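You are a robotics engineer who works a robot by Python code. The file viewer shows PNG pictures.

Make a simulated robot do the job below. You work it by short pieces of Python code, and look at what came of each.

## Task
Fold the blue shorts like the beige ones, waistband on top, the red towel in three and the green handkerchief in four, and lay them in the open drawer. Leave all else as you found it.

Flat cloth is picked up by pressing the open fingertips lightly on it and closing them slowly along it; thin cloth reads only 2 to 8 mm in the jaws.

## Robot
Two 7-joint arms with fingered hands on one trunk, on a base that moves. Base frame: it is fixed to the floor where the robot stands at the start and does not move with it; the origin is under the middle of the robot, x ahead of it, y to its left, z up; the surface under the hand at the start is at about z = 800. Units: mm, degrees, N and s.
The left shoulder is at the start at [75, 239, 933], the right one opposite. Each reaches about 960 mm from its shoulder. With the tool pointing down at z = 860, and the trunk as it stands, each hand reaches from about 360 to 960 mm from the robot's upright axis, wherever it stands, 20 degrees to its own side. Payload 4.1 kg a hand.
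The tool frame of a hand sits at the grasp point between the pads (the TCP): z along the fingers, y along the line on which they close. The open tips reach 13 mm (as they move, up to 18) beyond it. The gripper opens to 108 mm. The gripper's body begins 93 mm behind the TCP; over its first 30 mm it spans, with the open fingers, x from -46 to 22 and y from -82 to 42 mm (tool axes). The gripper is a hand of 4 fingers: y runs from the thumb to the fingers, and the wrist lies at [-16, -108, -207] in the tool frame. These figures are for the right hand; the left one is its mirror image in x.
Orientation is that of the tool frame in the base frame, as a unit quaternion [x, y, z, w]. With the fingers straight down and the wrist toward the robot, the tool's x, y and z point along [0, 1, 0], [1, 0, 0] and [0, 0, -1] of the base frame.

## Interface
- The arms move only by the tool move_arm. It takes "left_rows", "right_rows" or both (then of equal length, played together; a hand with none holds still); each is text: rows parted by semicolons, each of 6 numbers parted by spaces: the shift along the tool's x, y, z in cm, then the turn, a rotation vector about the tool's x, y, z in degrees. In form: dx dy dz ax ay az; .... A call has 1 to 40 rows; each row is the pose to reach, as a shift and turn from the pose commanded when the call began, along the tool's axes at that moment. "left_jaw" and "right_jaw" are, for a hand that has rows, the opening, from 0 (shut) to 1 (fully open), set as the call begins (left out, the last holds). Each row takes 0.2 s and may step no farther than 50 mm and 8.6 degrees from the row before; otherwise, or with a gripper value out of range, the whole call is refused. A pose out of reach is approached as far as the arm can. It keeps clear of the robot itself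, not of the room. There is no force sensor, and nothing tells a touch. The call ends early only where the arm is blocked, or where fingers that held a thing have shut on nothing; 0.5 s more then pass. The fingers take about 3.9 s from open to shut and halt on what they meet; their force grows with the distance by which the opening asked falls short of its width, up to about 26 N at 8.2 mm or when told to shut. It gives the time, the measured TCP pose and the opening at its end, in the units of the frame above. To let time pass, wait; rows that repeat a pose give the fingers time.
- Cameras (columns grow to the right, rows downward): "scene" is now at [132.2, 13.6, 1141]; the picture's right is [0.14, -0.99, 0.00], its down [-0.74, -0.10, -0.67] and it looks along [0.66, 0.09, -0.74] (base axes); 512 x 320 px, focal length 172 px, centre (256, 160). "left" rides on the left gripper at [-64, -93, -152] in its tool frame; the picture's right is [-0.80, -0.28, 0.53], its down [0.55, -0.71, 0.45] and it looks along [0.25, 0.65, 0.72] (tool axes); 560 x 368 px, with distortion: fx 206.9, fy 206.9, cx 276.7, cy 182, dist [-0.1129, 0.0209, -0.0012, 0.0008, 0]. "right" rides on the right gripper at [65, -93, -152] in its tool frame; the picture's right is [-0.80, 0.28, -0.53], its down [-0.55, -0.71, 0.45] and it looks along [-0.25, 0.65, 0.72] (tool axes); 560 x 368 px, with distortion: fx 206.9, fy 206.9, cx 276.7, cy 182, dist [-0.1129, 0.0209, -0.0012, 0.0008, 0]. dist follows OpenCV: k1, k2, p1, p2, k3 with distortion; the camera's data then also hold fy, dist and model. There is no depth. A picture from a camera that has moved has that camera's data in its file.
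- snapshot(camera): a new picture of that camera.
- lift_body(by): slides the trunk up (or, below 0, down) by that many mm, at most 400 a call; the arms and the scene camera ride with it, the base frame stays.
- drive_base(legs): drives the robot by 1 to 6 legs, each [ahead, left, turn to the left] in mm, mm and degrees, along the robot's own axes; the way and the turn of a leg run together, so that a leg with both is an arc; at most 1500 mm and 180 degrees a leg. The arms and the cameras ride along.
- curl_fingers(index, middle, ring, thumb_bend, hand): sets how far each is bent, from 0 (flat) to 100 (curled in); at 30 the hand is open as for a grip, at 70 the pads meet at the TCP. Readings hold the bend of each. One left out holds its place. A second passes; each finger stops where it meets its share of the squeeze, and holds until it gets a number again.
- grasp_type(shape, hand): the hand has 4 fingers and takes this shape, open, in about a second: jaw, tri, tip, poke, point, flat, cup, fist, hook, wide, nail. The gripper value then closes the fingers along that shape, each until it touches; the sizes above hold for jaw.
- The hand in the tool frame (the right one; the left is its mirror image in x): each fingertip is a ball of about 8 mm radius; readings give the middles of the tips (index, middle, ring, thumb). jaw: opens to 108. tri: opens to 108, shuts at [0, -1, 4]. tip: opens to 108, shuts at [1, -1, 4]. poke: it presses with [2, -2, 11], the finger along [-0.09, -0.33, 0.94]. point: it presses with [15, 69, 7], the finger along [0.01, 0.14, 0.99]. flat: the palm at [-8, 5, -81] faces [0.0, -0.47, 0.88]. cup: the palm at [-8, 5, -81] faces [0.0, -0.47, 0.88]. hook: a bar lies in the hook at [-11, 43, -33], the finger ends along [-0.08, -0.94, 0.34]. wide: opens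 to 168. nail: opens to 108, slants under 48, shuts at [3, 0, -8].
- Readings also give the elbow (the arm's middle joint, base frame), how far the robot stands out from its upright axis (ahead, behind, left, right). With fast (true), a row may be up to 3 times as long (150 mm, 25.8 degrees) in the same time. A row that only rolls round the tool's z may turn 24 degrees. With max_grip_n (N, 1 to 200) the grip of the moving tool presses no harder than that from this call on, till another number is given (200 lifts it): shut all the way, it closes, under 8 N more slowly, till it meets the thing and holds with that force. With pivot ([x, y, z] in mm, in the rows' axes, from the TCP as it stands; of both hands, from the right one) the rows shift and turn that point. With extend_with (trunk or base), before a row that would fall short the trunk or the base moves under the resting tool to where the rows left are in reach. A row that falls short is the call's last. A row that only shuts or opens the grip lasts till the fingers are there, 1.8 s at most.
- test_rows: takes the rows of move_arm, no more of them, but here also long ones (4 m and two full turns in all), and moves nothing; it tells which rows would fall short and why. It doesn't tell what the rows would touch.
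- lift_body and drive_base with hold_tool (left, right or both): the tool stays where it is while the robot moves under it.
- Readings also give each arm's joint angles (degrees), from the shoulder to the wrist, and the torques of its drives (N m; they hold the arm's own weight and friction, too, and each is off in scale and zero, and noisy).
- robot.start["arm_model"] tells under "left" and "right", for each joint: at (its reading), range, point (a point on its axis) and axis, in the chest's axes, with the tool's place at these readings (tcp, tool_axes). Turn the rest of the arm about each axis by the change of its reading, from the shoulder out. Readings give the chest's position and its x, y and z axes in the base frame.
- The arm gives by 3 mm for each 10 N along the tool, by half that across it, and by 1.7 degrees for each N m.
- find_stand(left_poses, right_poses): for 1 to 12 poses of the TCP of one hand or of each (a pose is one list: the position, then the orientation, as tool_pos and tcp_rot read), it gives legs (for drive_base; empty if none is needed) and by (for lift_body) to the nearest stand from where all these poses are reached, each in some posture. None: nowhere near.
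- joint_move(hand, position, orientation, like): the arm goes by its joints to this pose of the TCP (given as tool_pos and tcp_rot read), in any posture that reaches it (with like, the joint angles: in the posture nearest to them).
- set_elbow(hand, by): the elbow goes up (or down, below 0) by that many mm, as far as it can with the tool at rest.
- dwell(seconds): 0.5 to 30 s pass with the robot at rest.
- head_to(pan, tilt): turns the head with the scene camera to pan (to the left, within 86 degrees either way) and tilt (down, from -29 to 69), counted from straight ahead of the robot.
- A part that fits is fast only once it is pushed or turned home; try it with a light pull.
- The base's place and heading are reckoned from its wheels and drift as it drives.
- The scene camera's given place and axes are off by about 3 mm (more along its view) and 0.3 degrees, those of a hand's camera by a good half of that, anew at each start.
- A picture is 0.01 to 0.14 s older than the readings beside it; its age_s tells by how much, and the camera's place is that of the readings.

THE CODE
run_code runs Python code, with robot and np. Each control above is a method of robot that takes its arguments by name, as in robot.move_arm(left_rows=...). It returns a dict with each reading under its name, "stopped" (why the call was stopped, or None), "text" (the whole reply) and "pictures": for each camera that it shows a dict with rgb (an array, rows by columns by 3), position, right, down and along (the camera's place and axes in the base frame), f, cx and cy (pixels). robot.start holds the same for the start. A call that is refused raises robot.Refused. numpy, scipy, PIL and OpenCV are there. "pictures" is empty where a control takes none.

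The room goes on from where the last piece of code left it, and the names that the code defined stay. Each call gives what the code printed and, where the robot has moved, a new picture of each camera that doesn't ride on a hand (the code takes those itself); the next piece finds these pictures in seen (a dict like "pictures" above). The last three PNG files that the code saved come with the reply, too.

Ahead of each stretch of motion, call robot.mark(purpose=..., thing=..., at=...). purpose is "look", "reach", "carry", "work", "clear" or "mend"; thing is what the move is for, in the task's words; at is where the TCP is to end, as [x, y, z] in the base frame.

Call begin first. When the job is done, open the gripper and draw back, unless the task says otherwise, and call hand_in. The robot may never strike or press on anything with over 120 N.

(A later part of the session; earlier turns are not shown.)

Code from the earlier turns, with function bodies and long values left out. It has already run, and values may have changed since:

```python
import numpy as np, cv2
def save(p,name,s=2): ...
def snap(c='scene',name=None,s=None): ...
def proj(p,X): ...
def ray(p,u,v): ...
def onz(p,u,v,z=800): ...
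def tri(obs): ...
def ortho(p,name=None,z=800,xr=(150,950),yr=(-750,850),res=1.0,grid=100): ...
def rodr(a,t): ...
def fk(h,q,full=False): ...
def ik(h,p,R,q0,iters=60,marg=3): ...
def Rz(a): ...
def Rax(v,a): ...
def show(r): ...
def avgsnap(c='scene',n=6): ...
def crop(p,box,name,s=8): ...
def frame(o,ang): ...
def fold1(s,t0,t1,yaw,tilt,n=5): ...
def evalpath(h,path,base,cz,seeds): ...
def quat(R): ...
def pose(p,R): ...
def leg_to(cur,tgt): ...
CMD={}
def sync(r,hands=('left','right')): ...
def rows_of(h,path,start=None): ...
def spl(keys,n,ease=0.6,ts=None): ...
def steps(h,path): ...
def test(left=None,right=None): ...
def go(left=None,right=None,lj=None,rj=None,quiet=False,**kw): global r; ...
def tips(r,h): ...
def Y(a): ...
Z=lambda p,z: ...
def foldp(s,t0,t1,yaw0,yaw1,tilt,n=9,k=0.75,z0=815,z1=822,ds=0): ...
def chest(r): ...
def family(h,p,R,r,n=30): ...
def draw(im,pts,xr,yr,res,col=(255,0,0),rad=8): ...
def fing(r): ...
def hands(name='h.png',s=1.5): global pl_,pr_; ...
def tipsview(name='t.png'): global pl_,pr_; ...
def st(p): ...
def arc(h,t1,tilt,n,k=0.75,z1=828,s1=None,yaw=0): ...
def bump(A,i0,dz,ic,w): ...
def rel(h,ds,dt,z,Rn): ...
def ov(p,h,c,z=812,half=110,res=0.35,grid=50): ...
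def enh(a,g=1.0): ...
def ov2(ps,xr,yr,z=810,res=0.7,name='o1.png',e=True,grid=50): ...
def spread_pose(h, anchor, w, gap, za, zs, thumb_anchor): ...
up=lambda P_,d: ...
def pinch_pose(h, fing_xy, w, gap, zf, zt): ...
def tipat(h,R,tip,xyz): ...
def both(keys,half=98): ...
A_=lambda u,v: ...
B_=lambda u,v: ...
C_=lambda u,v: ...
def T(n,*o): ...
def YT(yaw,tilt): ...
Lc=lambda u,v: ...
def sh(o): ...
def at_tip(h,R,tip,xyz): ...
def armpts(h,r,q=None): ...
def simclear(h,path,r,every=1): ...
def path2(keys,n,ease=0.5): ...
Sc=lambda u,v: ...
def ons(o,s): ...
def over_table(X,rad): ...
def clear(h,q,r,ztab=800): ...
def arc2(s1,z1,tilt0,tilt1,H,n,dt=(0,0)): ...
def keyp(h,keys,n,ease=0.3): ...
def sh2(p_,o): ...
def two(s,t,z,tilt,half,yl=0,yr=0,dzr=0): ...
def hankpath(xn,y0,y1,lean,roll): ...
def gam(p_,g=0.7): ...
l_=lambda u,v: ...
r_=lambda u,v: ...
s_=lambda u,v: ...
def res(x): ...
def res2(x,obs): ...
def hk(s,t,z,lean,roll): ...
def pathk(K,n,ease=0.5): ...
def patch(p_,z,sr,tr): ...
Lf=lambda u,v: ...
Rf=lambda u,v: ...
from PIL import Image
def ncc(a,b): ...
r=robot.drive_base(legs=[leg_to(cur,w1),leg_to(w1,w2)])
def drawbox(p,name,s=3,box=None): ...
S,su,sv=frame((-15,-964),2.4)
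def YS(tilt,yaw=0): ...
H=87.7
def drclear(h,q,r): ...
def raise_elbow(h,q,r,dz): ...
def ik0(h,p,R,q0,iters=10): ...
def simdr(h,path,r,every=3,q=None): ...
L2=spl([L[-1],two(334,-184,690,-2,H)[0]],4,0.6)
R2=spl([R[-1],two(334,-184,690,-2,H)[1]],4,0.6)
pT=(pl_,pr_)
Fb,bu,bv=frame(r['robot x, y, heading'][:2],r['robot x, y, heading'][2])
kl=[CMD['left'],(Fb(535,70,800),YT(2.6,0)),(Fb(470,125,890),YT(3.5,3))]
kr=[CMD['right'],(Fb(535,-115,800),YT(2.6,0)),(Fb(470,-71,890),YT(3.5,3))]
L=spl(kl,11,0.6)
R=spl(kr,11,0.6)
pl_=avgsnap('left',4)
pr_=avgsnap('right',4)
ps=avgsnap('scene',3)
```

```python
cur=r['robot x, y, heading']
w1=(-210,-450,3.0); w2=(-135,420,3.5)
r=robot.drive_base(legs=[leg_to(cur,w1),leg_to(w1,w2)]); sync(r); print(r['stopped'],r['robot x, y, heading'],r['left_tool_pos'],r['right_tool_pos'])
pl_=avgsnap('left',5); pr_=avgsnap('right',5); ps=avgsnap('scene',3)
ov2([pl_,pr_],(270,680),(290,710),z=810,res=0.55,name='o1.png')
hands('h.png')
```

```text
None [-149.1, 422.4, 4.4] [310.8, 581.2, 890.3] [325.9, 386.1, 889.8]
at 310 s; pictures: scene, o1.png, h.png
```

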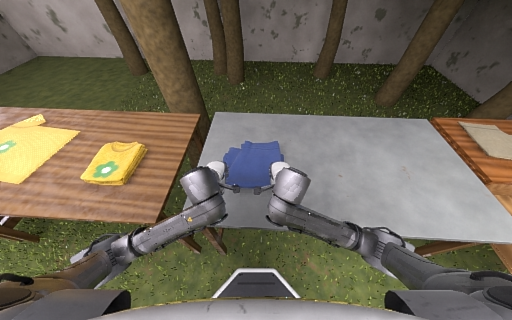

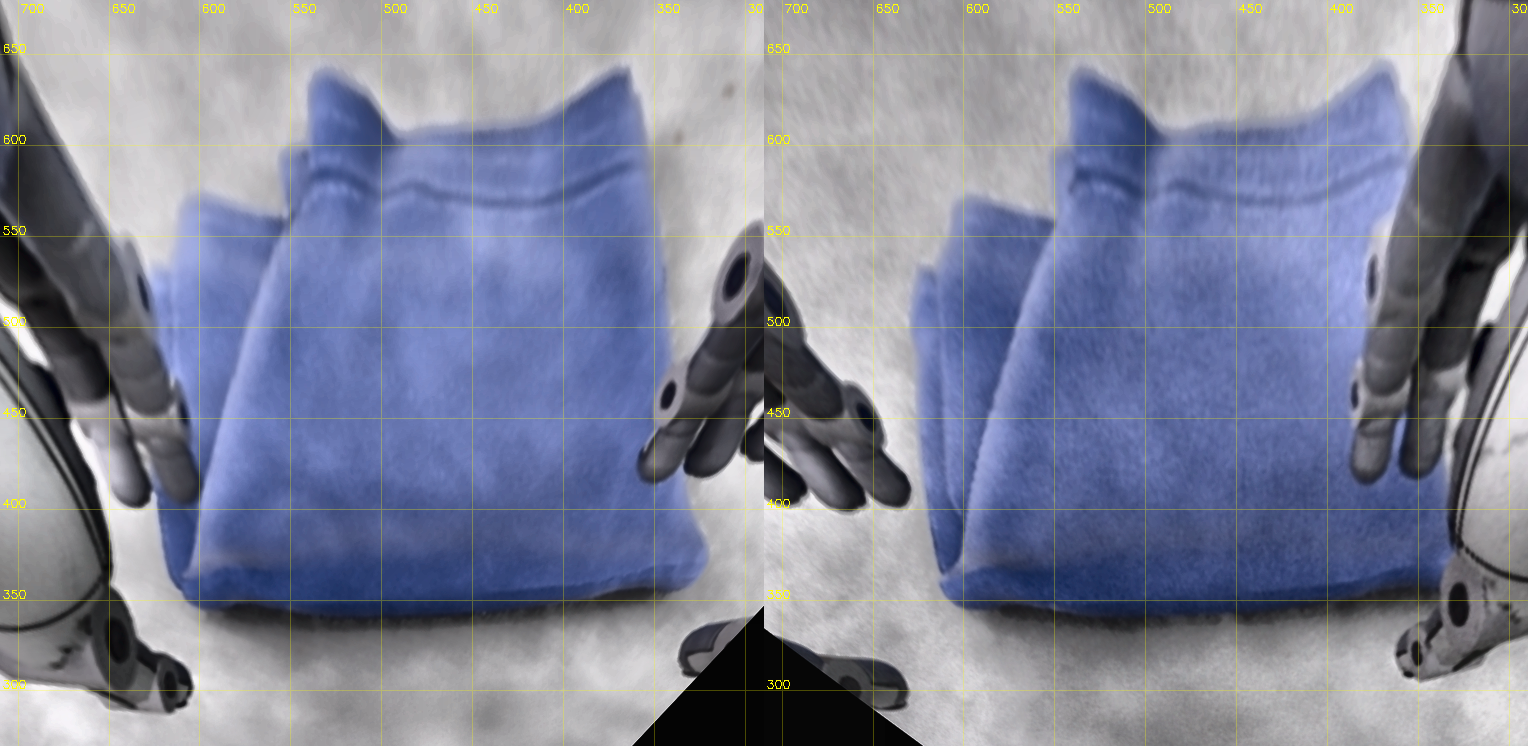

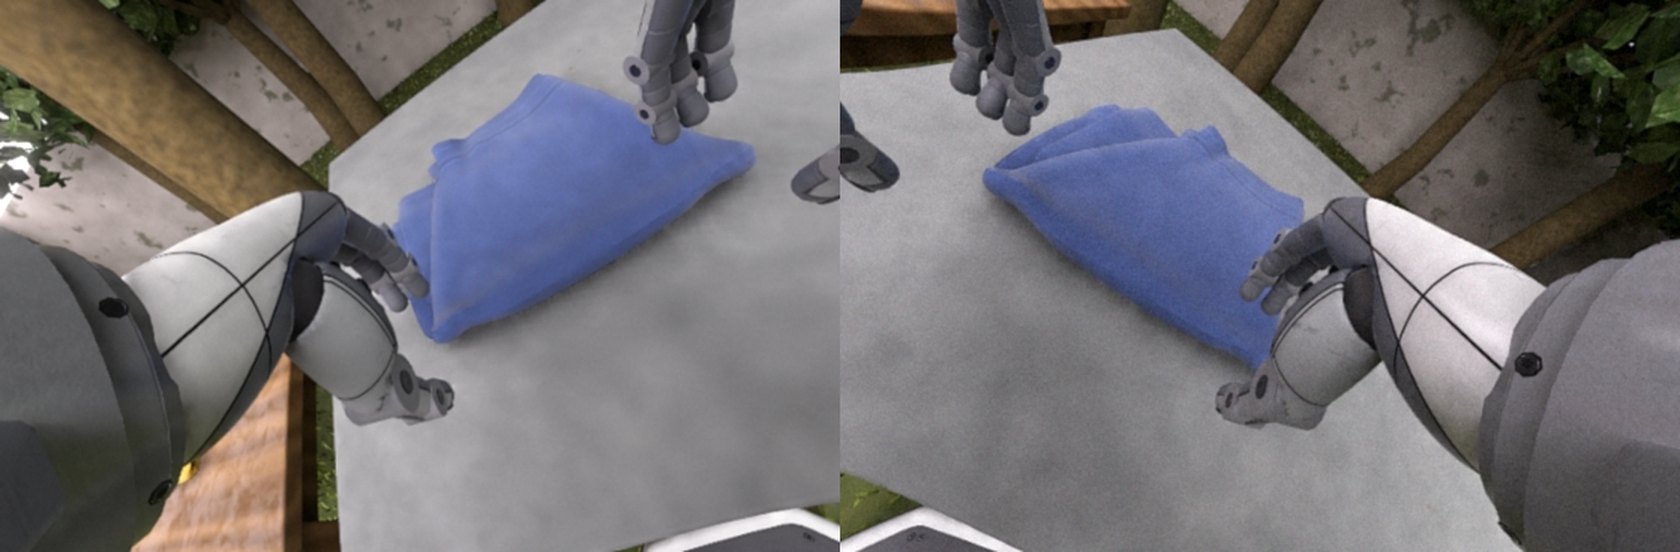

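```python
Rg=YT(2.5,3)
PL=np.array([370,560,816.]); PR=np.array([378.2,372,816.])
L=spl([CMD['left'],(PL+[-5,1,40],Rg),(PL,Rg)],9,0.7); R=spl([CMD['right'],(PR+[-5,1,40],Rg),(PR,Rg)],9,0.7)
t=test(L,R)
robot.mark(purpose='reach',thing='blue shorts',at=[float(v) for v in PL])
go(L,R); fing(r)
hands('h.png')
```

```text
L step [16.1  0.7]
R step [14.7  0.7]
every row is in reach
left fingertips at the last pose, as now bent (base frame): [[405.0, 553.0, 814.0], [406.0, 572.0, 814.0], [405.0, 589.0, 818.0], [334.0, 562.0, 811.0]]
right fingertips at the last pose, as now bent (base frame): [[413.0, 382.0, 814.0], [414.0, 364.0, 814.0], [415.0, 346.0, 818.0], [343.0, 367.0, 811.0]]
left pos [369.8, 560.3, 817.4] err [-0.2  0.3  1.4] [-0.4 -0.1  0.2] gap 54.7 q [19.0, 28.1, -54.5, 117.0, -3.8, -83.4, 63.5]
right pos [378.0, 372.9, 818.4] err [-0.2  0.9  2.4] [ 0.  -0.3  0. ] gap 54.7 q [19.4, 25.2, -56.2, 116.2, -7.0, -87.3, 66.6]
left [[-8.9, 34.4, 3.5], [10.4, 35.2, 4.6], [26.7, 35.8, -0.2], [3.9, -36.1, 2.2]] [50.0, 50.0, 49.0, 50.0] [807.8 806.6 811.3 805.2] [14.33, 3.31, 5.46, 10.79, -1.11, 0.5, -0.02]
right [[9.8, 35.7, 4.3], [-10.4, 36.0, 3.8], [-28.5, 36.9, 0.0], [-2.7, -36.0, 2.5]] [49.0, 50.0, 49.0, 50.0] [808.2 808.7 812.5 805.8] [9.27, 1.08, 1.48, 6.02, -0.16, 0.21, -0.09]
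at 312 s; pictures: scene, h.png
```

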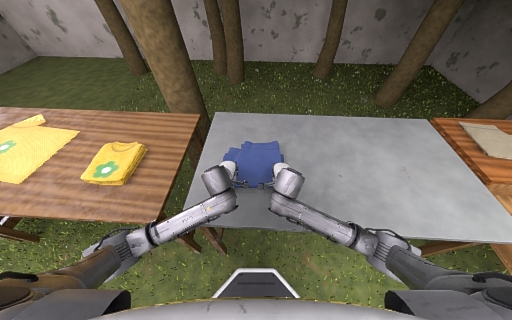

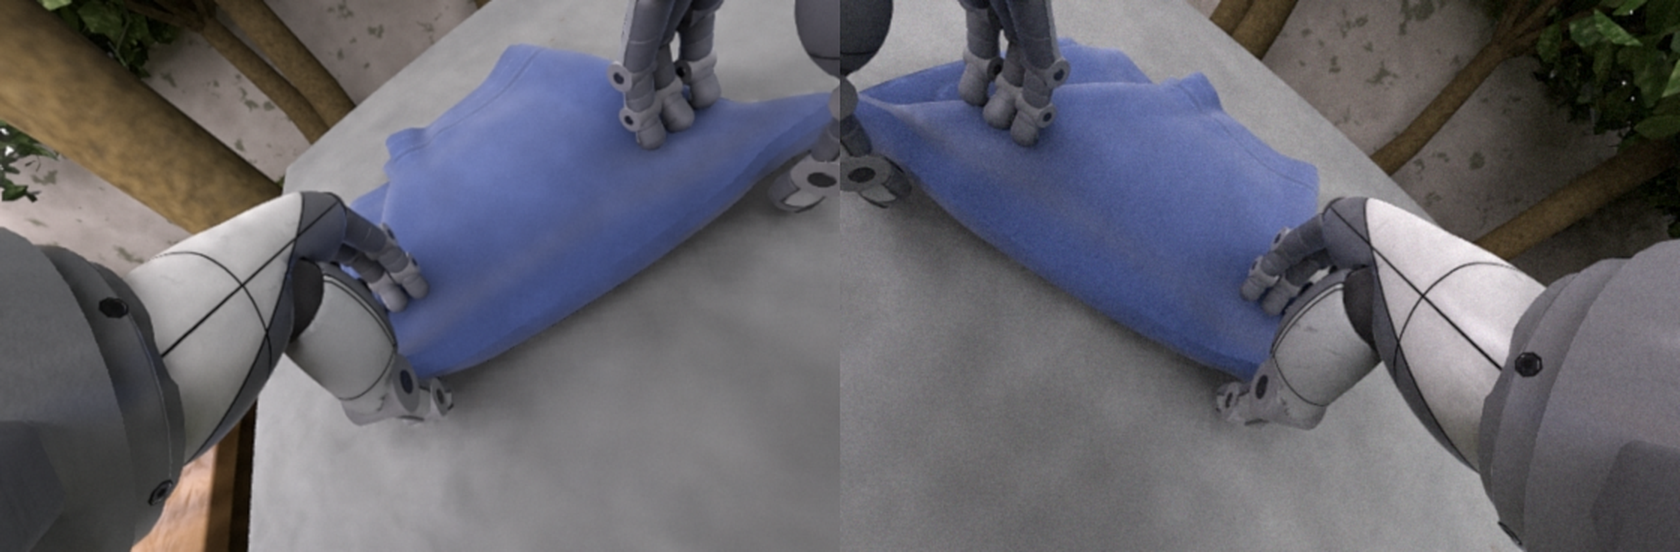

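```python
PL1=PL+[0,0,-2.5]; PR1=PR+[0,0,-1.8]
L=[(PL1+[0.6*i,0,0],Rg) for i in range(12)]; R=[(PR1+[0.6*i,0,0],Rg) for i in range(12)]
L+=spl([L[-1],(L[-1][0]+[6,0,62],Rg)],5,0.7); R+=spl([R[-1],(R[-1][0]+[6,0,62],Rg)],5,0.7)
go(L,R,lj=0,rj=0); fing(r)
pl_=avgsnap('left',3); pr_=avgsnap('right',3)
im=np.hstack([enh(pl_['rgb'][20:320,200:560]),enh(pr_['rgb'][20:320,0:360])]); Image.fromarray(im).resize((1656,690),Image.LANCZOS).save('h.png')
ps=avgsnap('scene',3); crop(ps,(190,130,310,210),'s.png',9)
```

```text
left pos [382.3, 560.5, 875.6] err [-0.3  0.5  0.1] [-0.1  0.1  0.1] gap 9.6 q [23.5, 27.6, -51.2, 122.4, 1.1, -92.0, 61.0]
right pos [390.7, 372.9, 876.7] err [-0.1  0.9  0.5] [-0.1  0.1  0.1] gap 15.4 q [24.1, 25.0, -52.8, 121.7, -1.6, -95.7, 64.1]
left [[-3.1, 11.0, 3.8], [10.4, 10.1, 3.6], [26.3, 6.4, 0.7], [-0.8, -8.6, 1.2]] [68.0, 69.0, 70.0, 66.0] [864.4 864.5 867.2 866. ] [16.78, 2.89, 7.02, 10.88, -1.59, 0.24, -0.01]
right [[7.6, 19.2, 2.3], [-10.5, 16.6, 3.9], [-28.7, 16.5, -0.2], [2.1, -1.3, 0.3]] [62.0, 63.0, 64.0, 73.0] [867.4 865.7 869.8 868.3] [13.45, 0.93, 3.52, 7.09, -1.1, 0.17, -0.13]
at 316 s; pictures: scene, h.png, s.png
```

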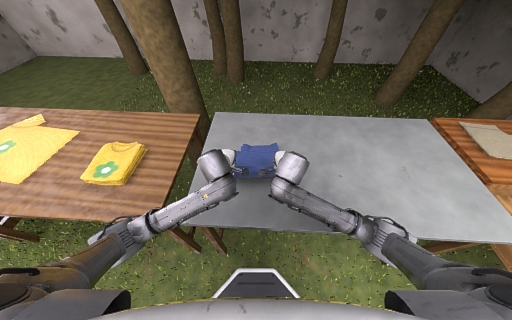

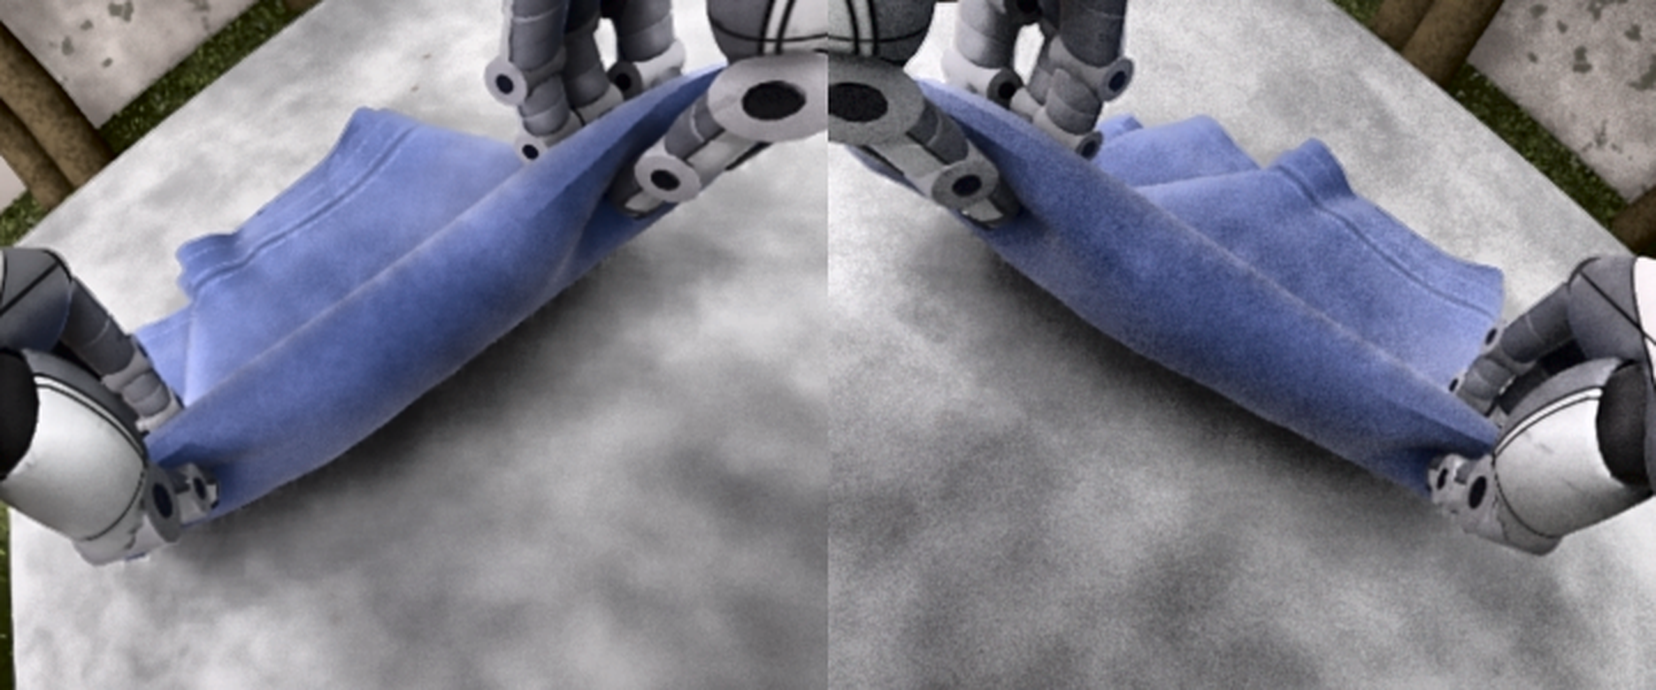

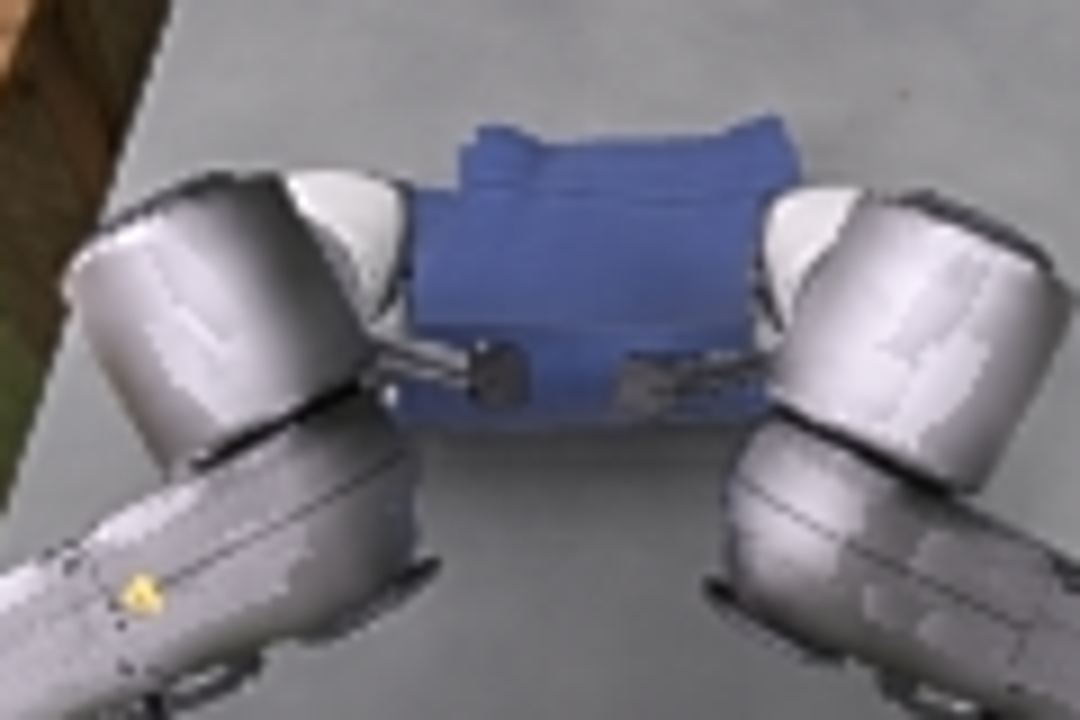

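```python
Fs,u_,v_=frame((386.7,466),2.5)
def sh(s,z,tilt,t=0): return (Fs(s,t+94.1,z),YT(2.5,tilt)),(Fs(s,t-94.1,z),YT(2.5,tilt))
L,R=pathk([sh(45,985,12),sh(70,1085,20,-5)],11,0.7)
t=test(L,R)
robot.mark(purpose='carry',thing='blue shorts',at=[float(v) for v in S(235,200,648)])
if 'every row is in reach' in t['text']:
    go(L,R); fing(r); print(r['left_elbow'],r['right_elbow'])
    pl_=avgsnap('left',3); pr_=avgsnap('right',3)
    im=np.hstack([enh(pl_['rgb']),enh(pr_['rgb'])]); Image.fromarray(im).resize((1680,552),Image.LANCZOS).save('h.png')
    ps=avgsnap('scene',3); crop(ps,(180,90,330,200),'s.png',8)
```

```text
L step [27.9  2.1]
R step [27.8  2.1]
every row is in reach
left fingertips at the last pose, as now bent (base frame): [[464.0, 557.0, 1085.0], [463.0, 570.0, 1086.0], [458.0, 586.0, 1086.0], [445.0, 558.0, 1081.0]]
right fingertips at the last pose, as now bent (base frame): [[479.0, 379.0, 1089.0], [478.0, 361.0, 1087.0], [477.0, 343.0, 1091.0], [460.0, 372.0, 1085.0]]
left pos [453.3, 558.7, 1084.6] err [ 0.6  0.6 -0.4] [-0.1  0.3  0. ] gap 9.0 q [41.9, 27.2, -42.6, 129.5, 3.8, -103.2, 58.0]
right pos [461.3, 370.6, 1084.6] err [ 0.3  0.6 -0.4] [-0.1  0.2 -0.3] gap 14.4 q [42.1, 25.5, -43.7, 129.5, 0.5, -107.2, 59.6]
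left [[-3.1, 11.0, 3.8], [10.7, 11.5, 4.6], [26.3, 6.4, 0.7], [-0.8, -8.6, 1.2]] [68.0, 68.0, 70.0, 67.0] [1076.7 1076.1 1078.  1072.6] [21.9, 5.5, 8.53, 7.11, -1.57, 0.51, -0.1]
right [[8.8, 19.3, 2.8], [-9.8, 17.9, 4.2], [-28.3, 14.6, 0.7], [2.2, -0.7, 0.2]] [62.0, 63.0, 64.0, 73.0] [1080.5 1078.7 1081.  1076.2] [16.99, 3.74, 4.5, 4.69, -1.23, 0.4, -0.11]
[177.0, 806.0, 1026.0] [231.0, 98.0, 1023.0]
at 320 s; pictures: scene, h.png, s.png
```

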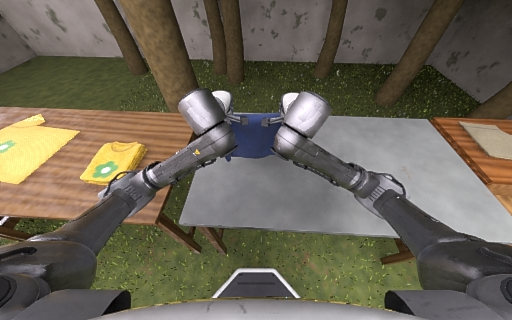

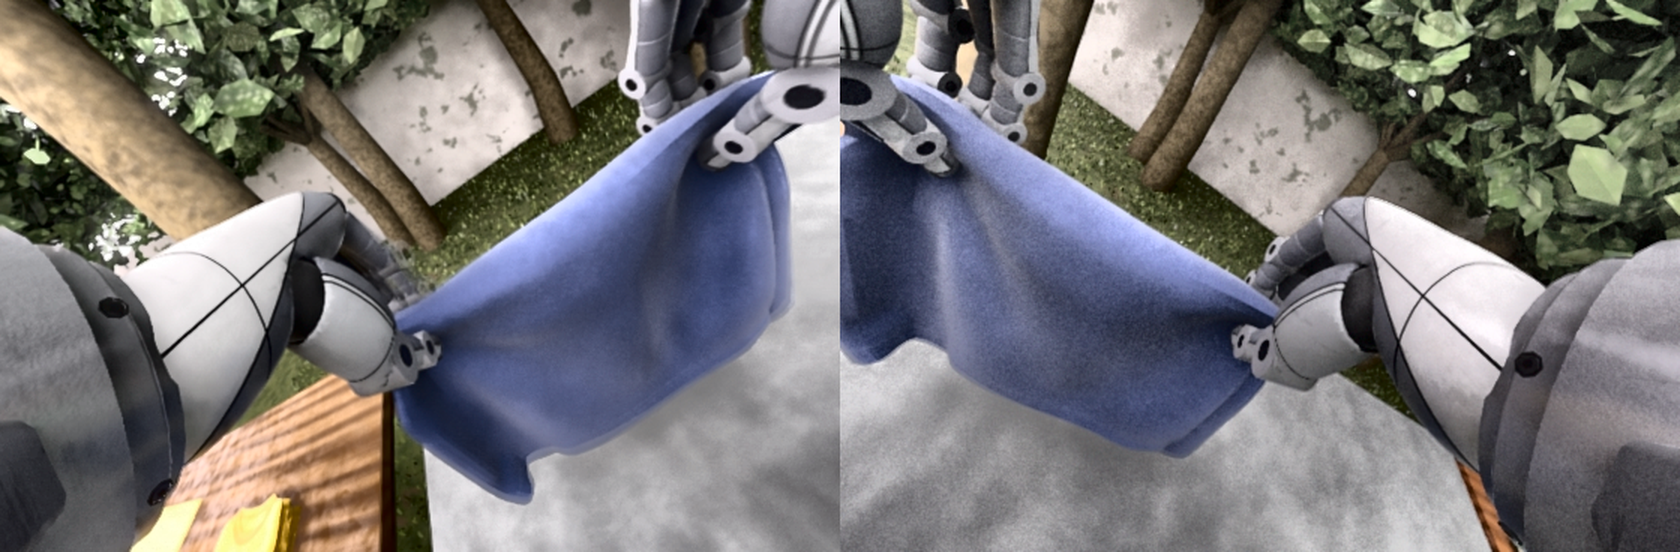

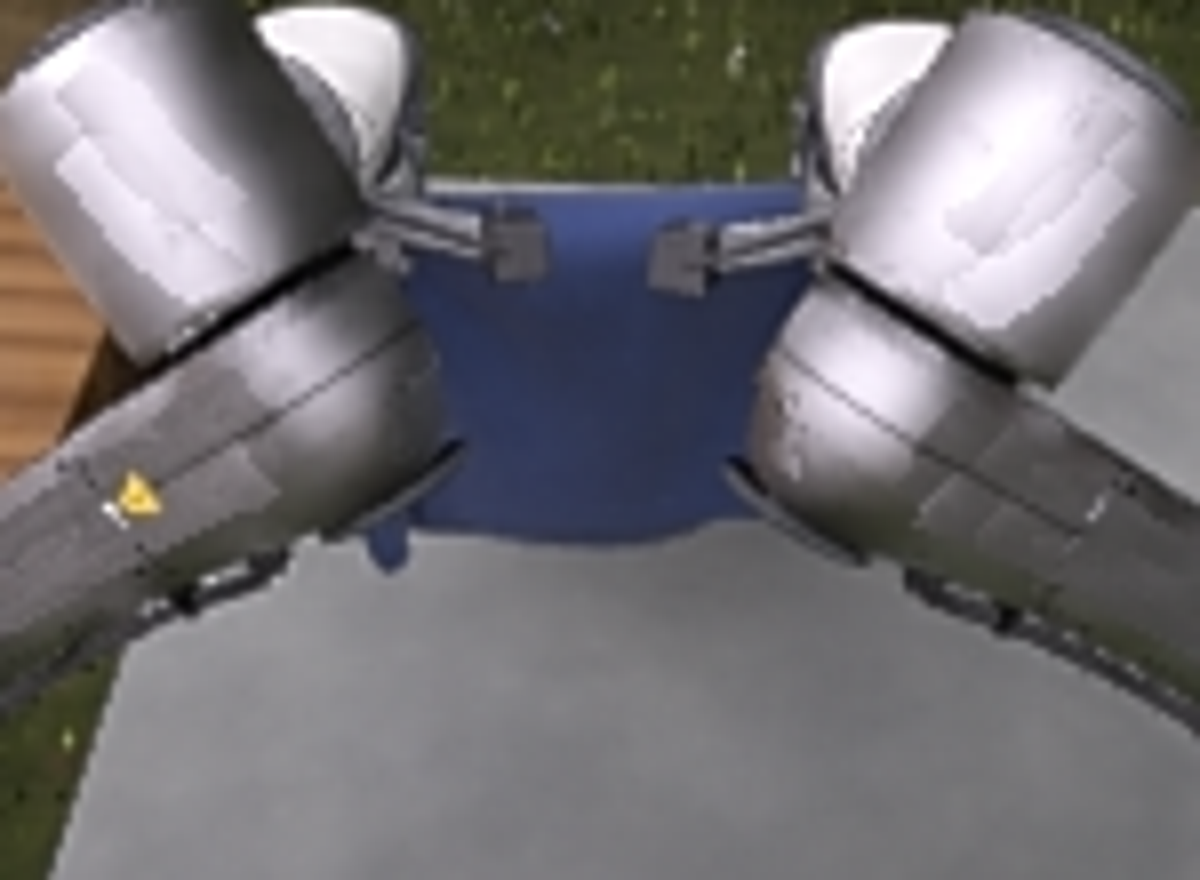

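```python
T('flute tip',Lf(527,497),Rf(878,360)); T('flute valley',Lf(535,456),Rf(920,338)); T('right bottom',Lf(765,335),Rf(1160,452)); T('right bottom2',Lf(788,310),Rf(1180,456))
print(np.round(onz(ps,190+598/8-10+0,90+545/8,880)) if False else '')
for u,v in [(180+390/8,90+572/8),(180+598/8,90+545/8)]:
    print([np.round(onz(ps,u,v,z)) for z in (840,860,880,900)])
crop(pl_,(250,60,560,350),'a.png',4)
```

```text
flute tip [450. 611. 816.] 3.0
flute valley [447. 564. 906.] 1.2
right bottom [480. 336. 866.] 3.7
right bottom2 [473. 323. 896.] 2.1

[array([448., 589., 840.]), array([433., 584., 860.]), array([418., 579., 880.]), array([403., 574., 900.])]
[array([476., 472., 840.]), array([460., 470., 860.]), array([444., 469., 880.]), array([429., 468., 900.])]
at 320 s; pictures: a.png
```

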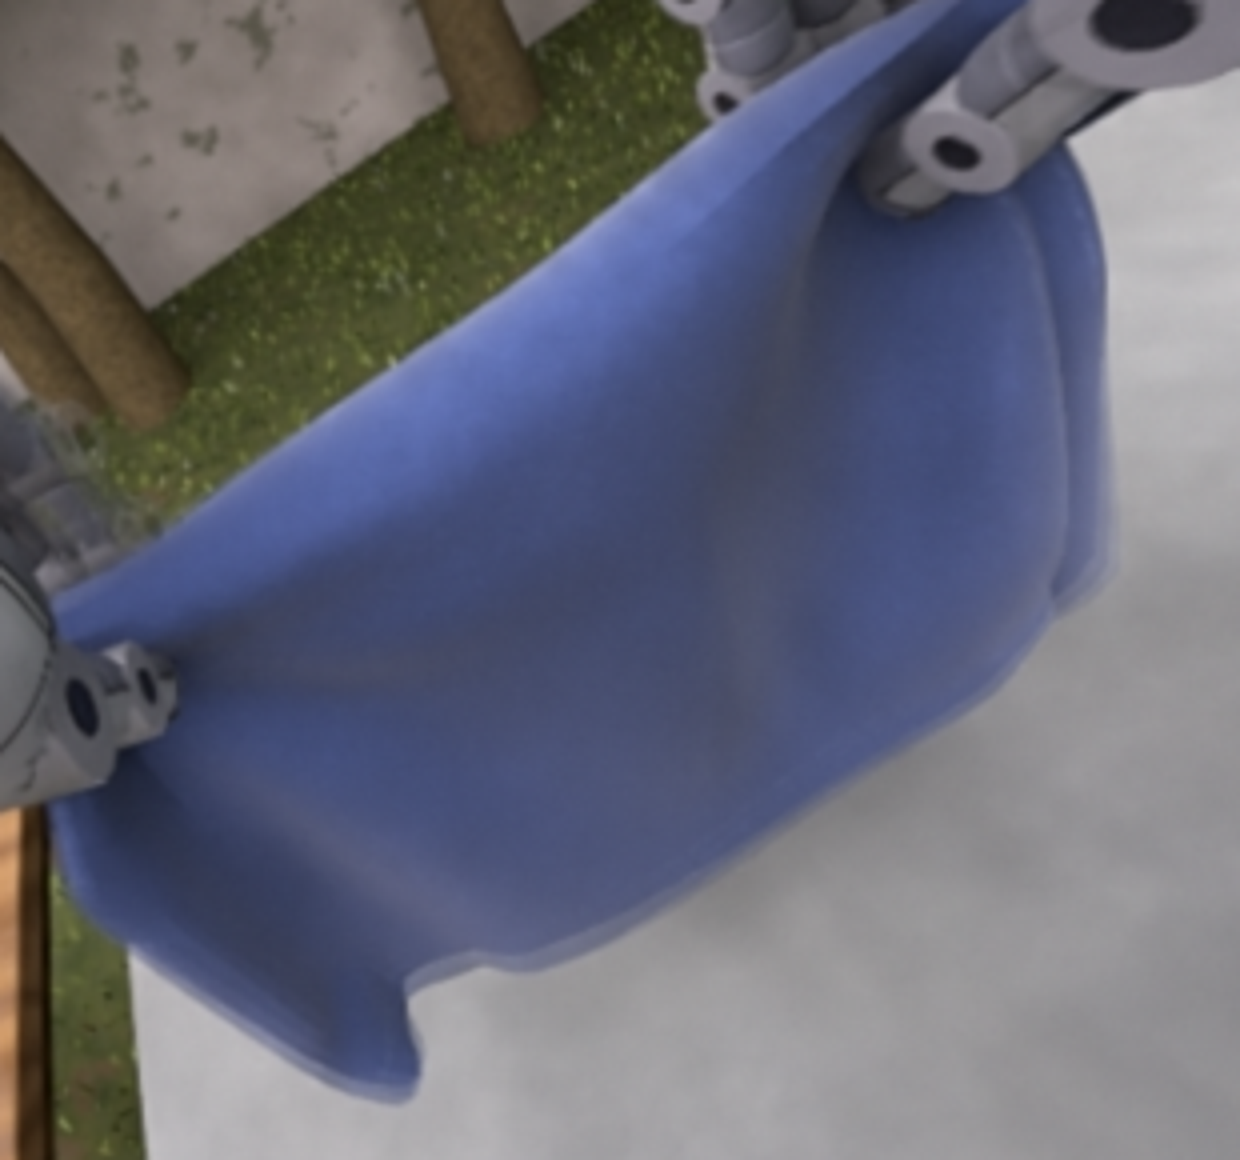

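```python
cur=r['robot x, y, heading']
w1=(-215,-260,3.0); w2=(-270,-880,2.0)
r=robot.drive_base(legs=[leg_to(cur,w1),leg_to(w1,w2)]); sync(r); print(r['stopped'],r['robot x, y, heading'],r['left_tool_pos'],r['right_tool_pos'],r['left_finger_gap'],r['right_finger_gap'])
pl_=avgsnap('left',3); pr_=avgsnap('right',3); ps=avgsnap('scene',4)
drawbox(ps,'s.png',6,(160,90,410,260))
Image.fromarray(np.hstack([drawbox(pl_,None,2,(160,0,560,368)),drawbox(pr_,None,2,(0,0,400,368))])).save('h.png')
ov2([pl_,pr_,ps],(100,560),(-1330,-640),z=622,res=1.25,name='o1.png')
```

```text
None [-281.3, -890.7, 1.6] [331.7, -780.5, 1084.5] [331.7, -968.8, 1084.7] 5.1 14.4
at 329 s; pictures: scene, s.png, h.png, o1.png
```

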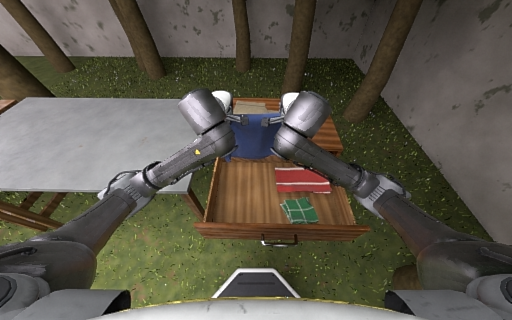

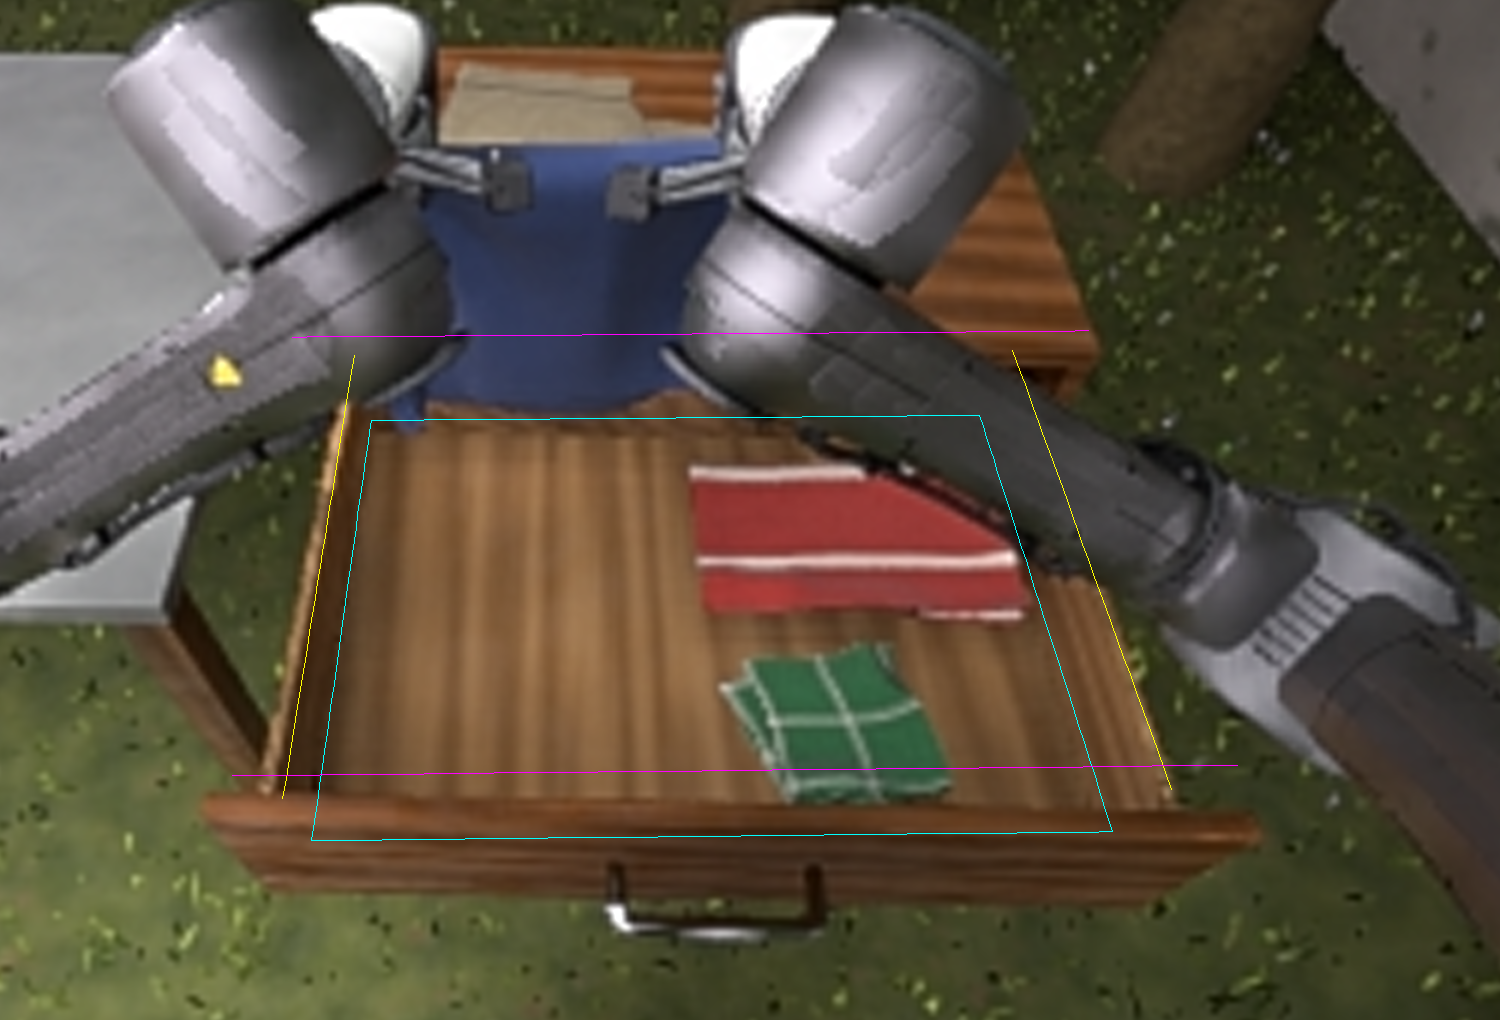

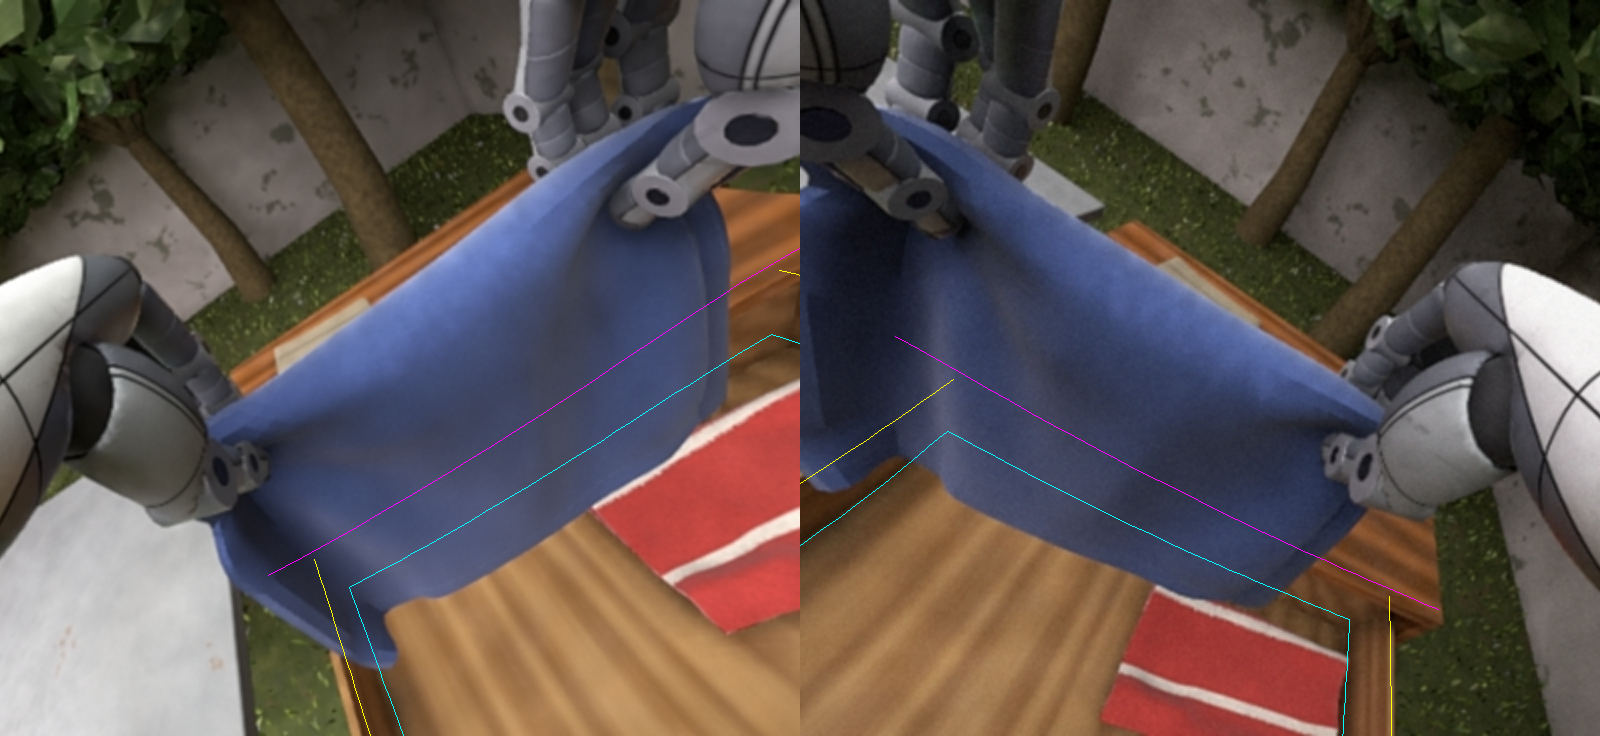

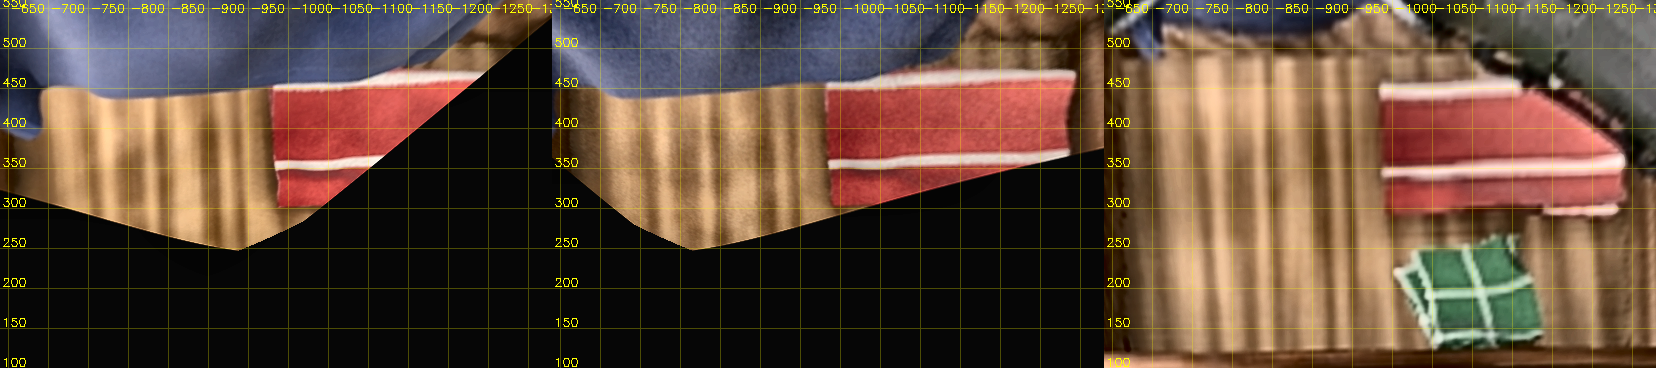

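```python
f_=lambda u,v,z: np.round(onz(ps,160+u/6,90+v/6,z),0)
print('panel',f_(205,795,767),f_(1245,816,767))
print('lwall in',f_(278,790,718),f_(348,410,718),'rwall in',f_(1160,805,718),f_(1088,585,718))
print('back floor',f_(380,432,615),f_(690,435,615))
print('overhang',f_(990,352,775),f_(1097,353,775))
print('hank left',f_(722,687,620),f_(790,800,620),'towel left',f_(692,467,627),f_(705,610,627))
print('table corner',f_(165,610,800),f_(195,500,800))
ov2([pl_,pr_],(240,480),(-1060,-620),z=615,res=0.55,name='o1.png')
```

```text
panel [  71. -634.  767.] [   79. -1326.   767.]
lwall in [  91. -668.  718.] [ 440. -660.  718.] rwall in [  100. -1299.   718.] [  277. -1296.   718.]
back floor [ 493. -666.  615.] [ 499. -988.  615.]
overhang [  480. -1242.   775.] [  481. -1337.   775.]
hank left [  222. -1005.   620.] [  127. -1055.   620.] towel left [ 450. -987.  627.] [ 292. -993.  627.]
table corner [ 190. -584.  800.] [ 284. -582.  800.]
at 329 s; pictures: o1.png
```

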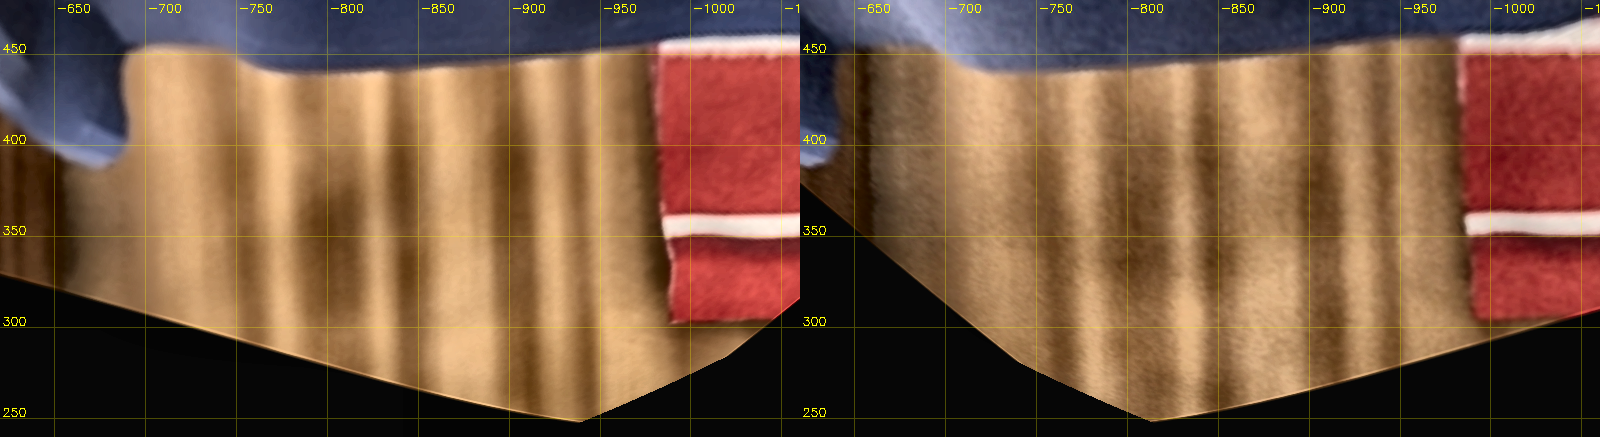

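```python
S,su,sv=frame((-27,-952),0.7)
def YS(tilt,yaw=0): return YT(0.4+yaw,tilt)
H=94.1
print(st(CMD['left'][0]),st(CMD['right'][0]),np.linalg.norm(CMD['left'][0]-CMD['right'][0]))
L,R=path2([(432,104,965,24,H),(462,108,892,26,H)],14,0.8)
t=test(L,R)
CM=dict(CMD); CMD['left'],CMD['right']=L[-1],R[-1]
L2,R2=path2([(450,108,850,25,H),(385,108,800,16,H),(315,108,735,6,H),(255,108,655,-4,H),(195,108,652,-15,H)],20,0.3)
CMD.update(CM)
simdr('left',L+L2,r,4); simdr('right',R+R2,r,4); t=test(L+L2,R+R2)
```

```text
(np.float64(360.768445740449), np.float64(167.10496269716435)) (np.float64(358.46798448317196), np.float64(-21.180984409898706)) 188.30010621345912
L step [22.7  0.7]
R step [22.9  0.7]
every row is in reach
left fingertips at the last pose, as now bent (base frame): [[444.0, -748.0, 894.0], [444.0, -736.0, 894.0], [437.0, -718.0, 894.0], [425.0, -746.0, 887.0]]
right fingertips at the last pose, as now bent (base frame): [[453.0, -924.0, 898.0], [453.0, -943.0, 897.0], [449.0, -961.0, 898.0], [434.0, -930.0, 892.0]]
left start ({'elbow': (184, 'table'), 'fore': (244, 'table'), 'wr': (385, 'panel'), 'w7': (419, 'table')}, [[100, 427, 1027], [155, 149, 1198], [186, 183, 1245], [232, 182, 1214]]) [  42.   27.  -43.  130.    4. -103.   58.]
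3 ({'elbow': (295, 'table'), 'fore': (316, 'table'), 'wr': (337, 'panel'), 'w7': (375, 'table')}, [[129, 527, 1179], [176, 200, 1147], [211, 198, 1202], [258, 198, 1173]]) 0.1 [ 61.  51. -74. 127.  12. -85.  91.]
7 ({'elbow': (236, 'table'), 'fore': (244, 'table'), 'wr': (264, 'table'), 'w7': (297, 'table')}, [[112, 524, 1134], [214, 217, 1062], [246, 214, 1119], [294, 214, 1092]]) 0.0 [ 54.  48. -76. 114.   1. -73.  92.]
11 ({'elbow': (185, 'table'), 'fore': (182, 'table'), 'wr': (199, 'table'), 'w7': (235, 'table')}, [[102, 508, 1094], [240, 225, 989], [270, 219, 1046], [319, 219, 1021]]) 0.0 [ 49.  44. -77. 102.  -8. -64.  95.]
15 ({'elbow': (156, 'table'), 'fore': (147, 'table'), 'wr': (167, 'table'), 'w7': (201, 'table')}, [[91, 497, 1068], [239, 227, 945], [269, 219, 1003], [318, 219, 977]]) 0.0 [ 45.  41. -77.  96. -12. -61.  97.]
19 ({'elbow': (145, 'table'), 'fore': (132, 'panel'), 'wr': (129, 'panel'), 'w7': (178, 'table')}, [[70, 503, 1049], [198, 225, 922], [235, 219, 975], [281, 219, 944]]) 0.0 [ 41.  41. -78.  99. -10. -63.  95.]
23 ({'elbow': (142, 'table'), 'fore': (90, 'panel'), 'wr': (87, 'panel'), 'w7': (143, 'panel')}, [[45, 508, 1028], [151, 223, 896], [196, 219, 943], [235, 219, 905]]) 0.0 [ 36.  41. -80. 103.  -6. -65.  94.]
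27 ({'elbow': (128, 'panel'), 'fore': (34, 'panel'), 'wr': (31, 'panel'), 'w7': (77, 'panel')}, [[21, 497, 1001], [121, 222, 846], [173, 219, 885], [206, 219, 841]]) 0.0 [ 32.  38. -82.  98.  -2. -62.  92.]
31 ({'elbow': (126, 'panel'), 'fore': (33, 'panel'), 'wr': (30, 'panel'), 'w7': (48, 'panel')}, [[11, 501, 996], [97, 218, 845], [155, 219, 875], [180, 218, 826]]) 0.0 [ 30.  38. -83. 100.   6. -64.  89.]
33 ({'elbow': (132, 'panel'), 'fore': (44, 'panel'), 'wr': (41, 'panel'), 'w7': (39, 'panel')}, [[7, 506, 998], [84, 216, 856], [144, 218, 880], [165, 218, 829]]) 0.0 [ 30.  39. -84. 104.  11. -66.  87.]
right start ({'elbow': (185, 'panel'), 'fore': (260, 'panel'), 'wr': (384, 'panel'), 'w7': (421, 'panel')}, [[116, -282, 1022], [153, -3, 1197], [183, -37, 1244], [229, -37, 1215]]) [  42.   26.  -44.  130.    0. -107.   60.]
3 ({'elbow': (392, 'panel'), 'fore': (343, 'panel'), 'wr': (340, 'panel'), 'w7': (389, 'panel')}, [[186, -356, 1261], [176, -43, 1150], [209, -22, 1202], [256, -22, 1173]]) 0.1 [ 78.  49. -93. 127.  17. -87. 110.]
7 ({'elbow': (326, 'panel'), 'fore': (271, 'panel'), 'wr': (268, 'panel'), 'w7': (330, 'panel')}, [[189, -331, 1198], [215, -28, 1066], [245, -6, 1119], [294, -6, 1092]]) 0.0 [ 70.  42. -95. 113.   7. -80. 110.]
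11 ({'elbow': (265, 'panel'), 'fore': (214, 'panel'), 'wr': (211, 'panel'), 'w7': (266, 'top')}, [[179, -313, 1140], [241, -23, 992], [270, -2, 1046], [319, -2, 1021]]) 0.0 [ 63.  37. -93. 100.  -2. -74. 109.]
15 ({'elbow': (222, 'panel'), 'fore': (177, 'panel'), 'wr': (174, 'panel'), 'w7': (234, 'top')}, [[164, -306, 1102], [240, -23, 948], [269, -1, 1003], [317, -2, 977]]) 0.0 [ 57.  34. -92.  94.  -7. -71. 109.]
19 ({'elbow': (184, 'panel'), 'fore': (134, 'panel'), 'wr': (131, 'panel'), 'w7': (199, 'panel')}, [[142, -312, 1071], [199, -20, 924], [235, -2, 975], [280, -2, 944]]) 0.0 [ 52.  33. -91.  97.  -5. -72. 106.]
23 ({'elbow': (144, 'panel'), 'fore': (91, 'panel'), 'wr': (88, 'panel'), 'w7': (143, 'panel')}, [[115, -316, 1037], [151, -17, 898], [195, -2, 943], [235, -2, 905]]) 0.0 [ 46.  32. -91. 100.  -2. -74. 104.]
27 ({'elbow': (99, 'panel'), 'fore': (35, 'panel'), 'wr': (32, 'panel'), 'w7': (77, 'panel')}, [[83, -307, 1000], [122, -16, 847], [172, -2, 885], [206, -2, 841]]) 0.0 [ 39.  29. -91.  95.   1. -70. 102.]
31 ({'elbow': (89, 'panel'), 'fore': (34, 'panel'), 'wr': (31, 'panel'), 'w7': (48, 'panel')}, [[68, -310, 988], [97, -11, 846], [154, -2, 875], [179, -2, 826]]) 0.0 [ 36.  29. -90.  97.   8. -71.  98.]
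33 ({'elbow': (91, 'panel'), 'fore': (44, 'panel'), 'wr': (41, 'panel'), 'w7': (39, 'panel')}, [[62, -314, 986], [84, -10, 856], [144, -2, 880], [165, -2, 829]]) 0.0 [ 35.  30. -90. 100.  13. -73.  97.]
L step [25.3  3.1]
R step [25.3  3.1]
every row is in reach
left fingertips at the last pose, as now bent (base frame): [[175.0, -751.0, 645.0], [175.0, -739.0, 645.0], [170.0, -721.0, 650.0], [157.0, -749.0, 652.0]]
right fingertips at the last pose, as now bent (base frame): [[186.0, -927.0, 644.0], [185.0, -946.0, 644.0], [183.0, -964.0, 647.0], [167.0, -933.0, 652.0]]
at 329 s; pictures: scene
```

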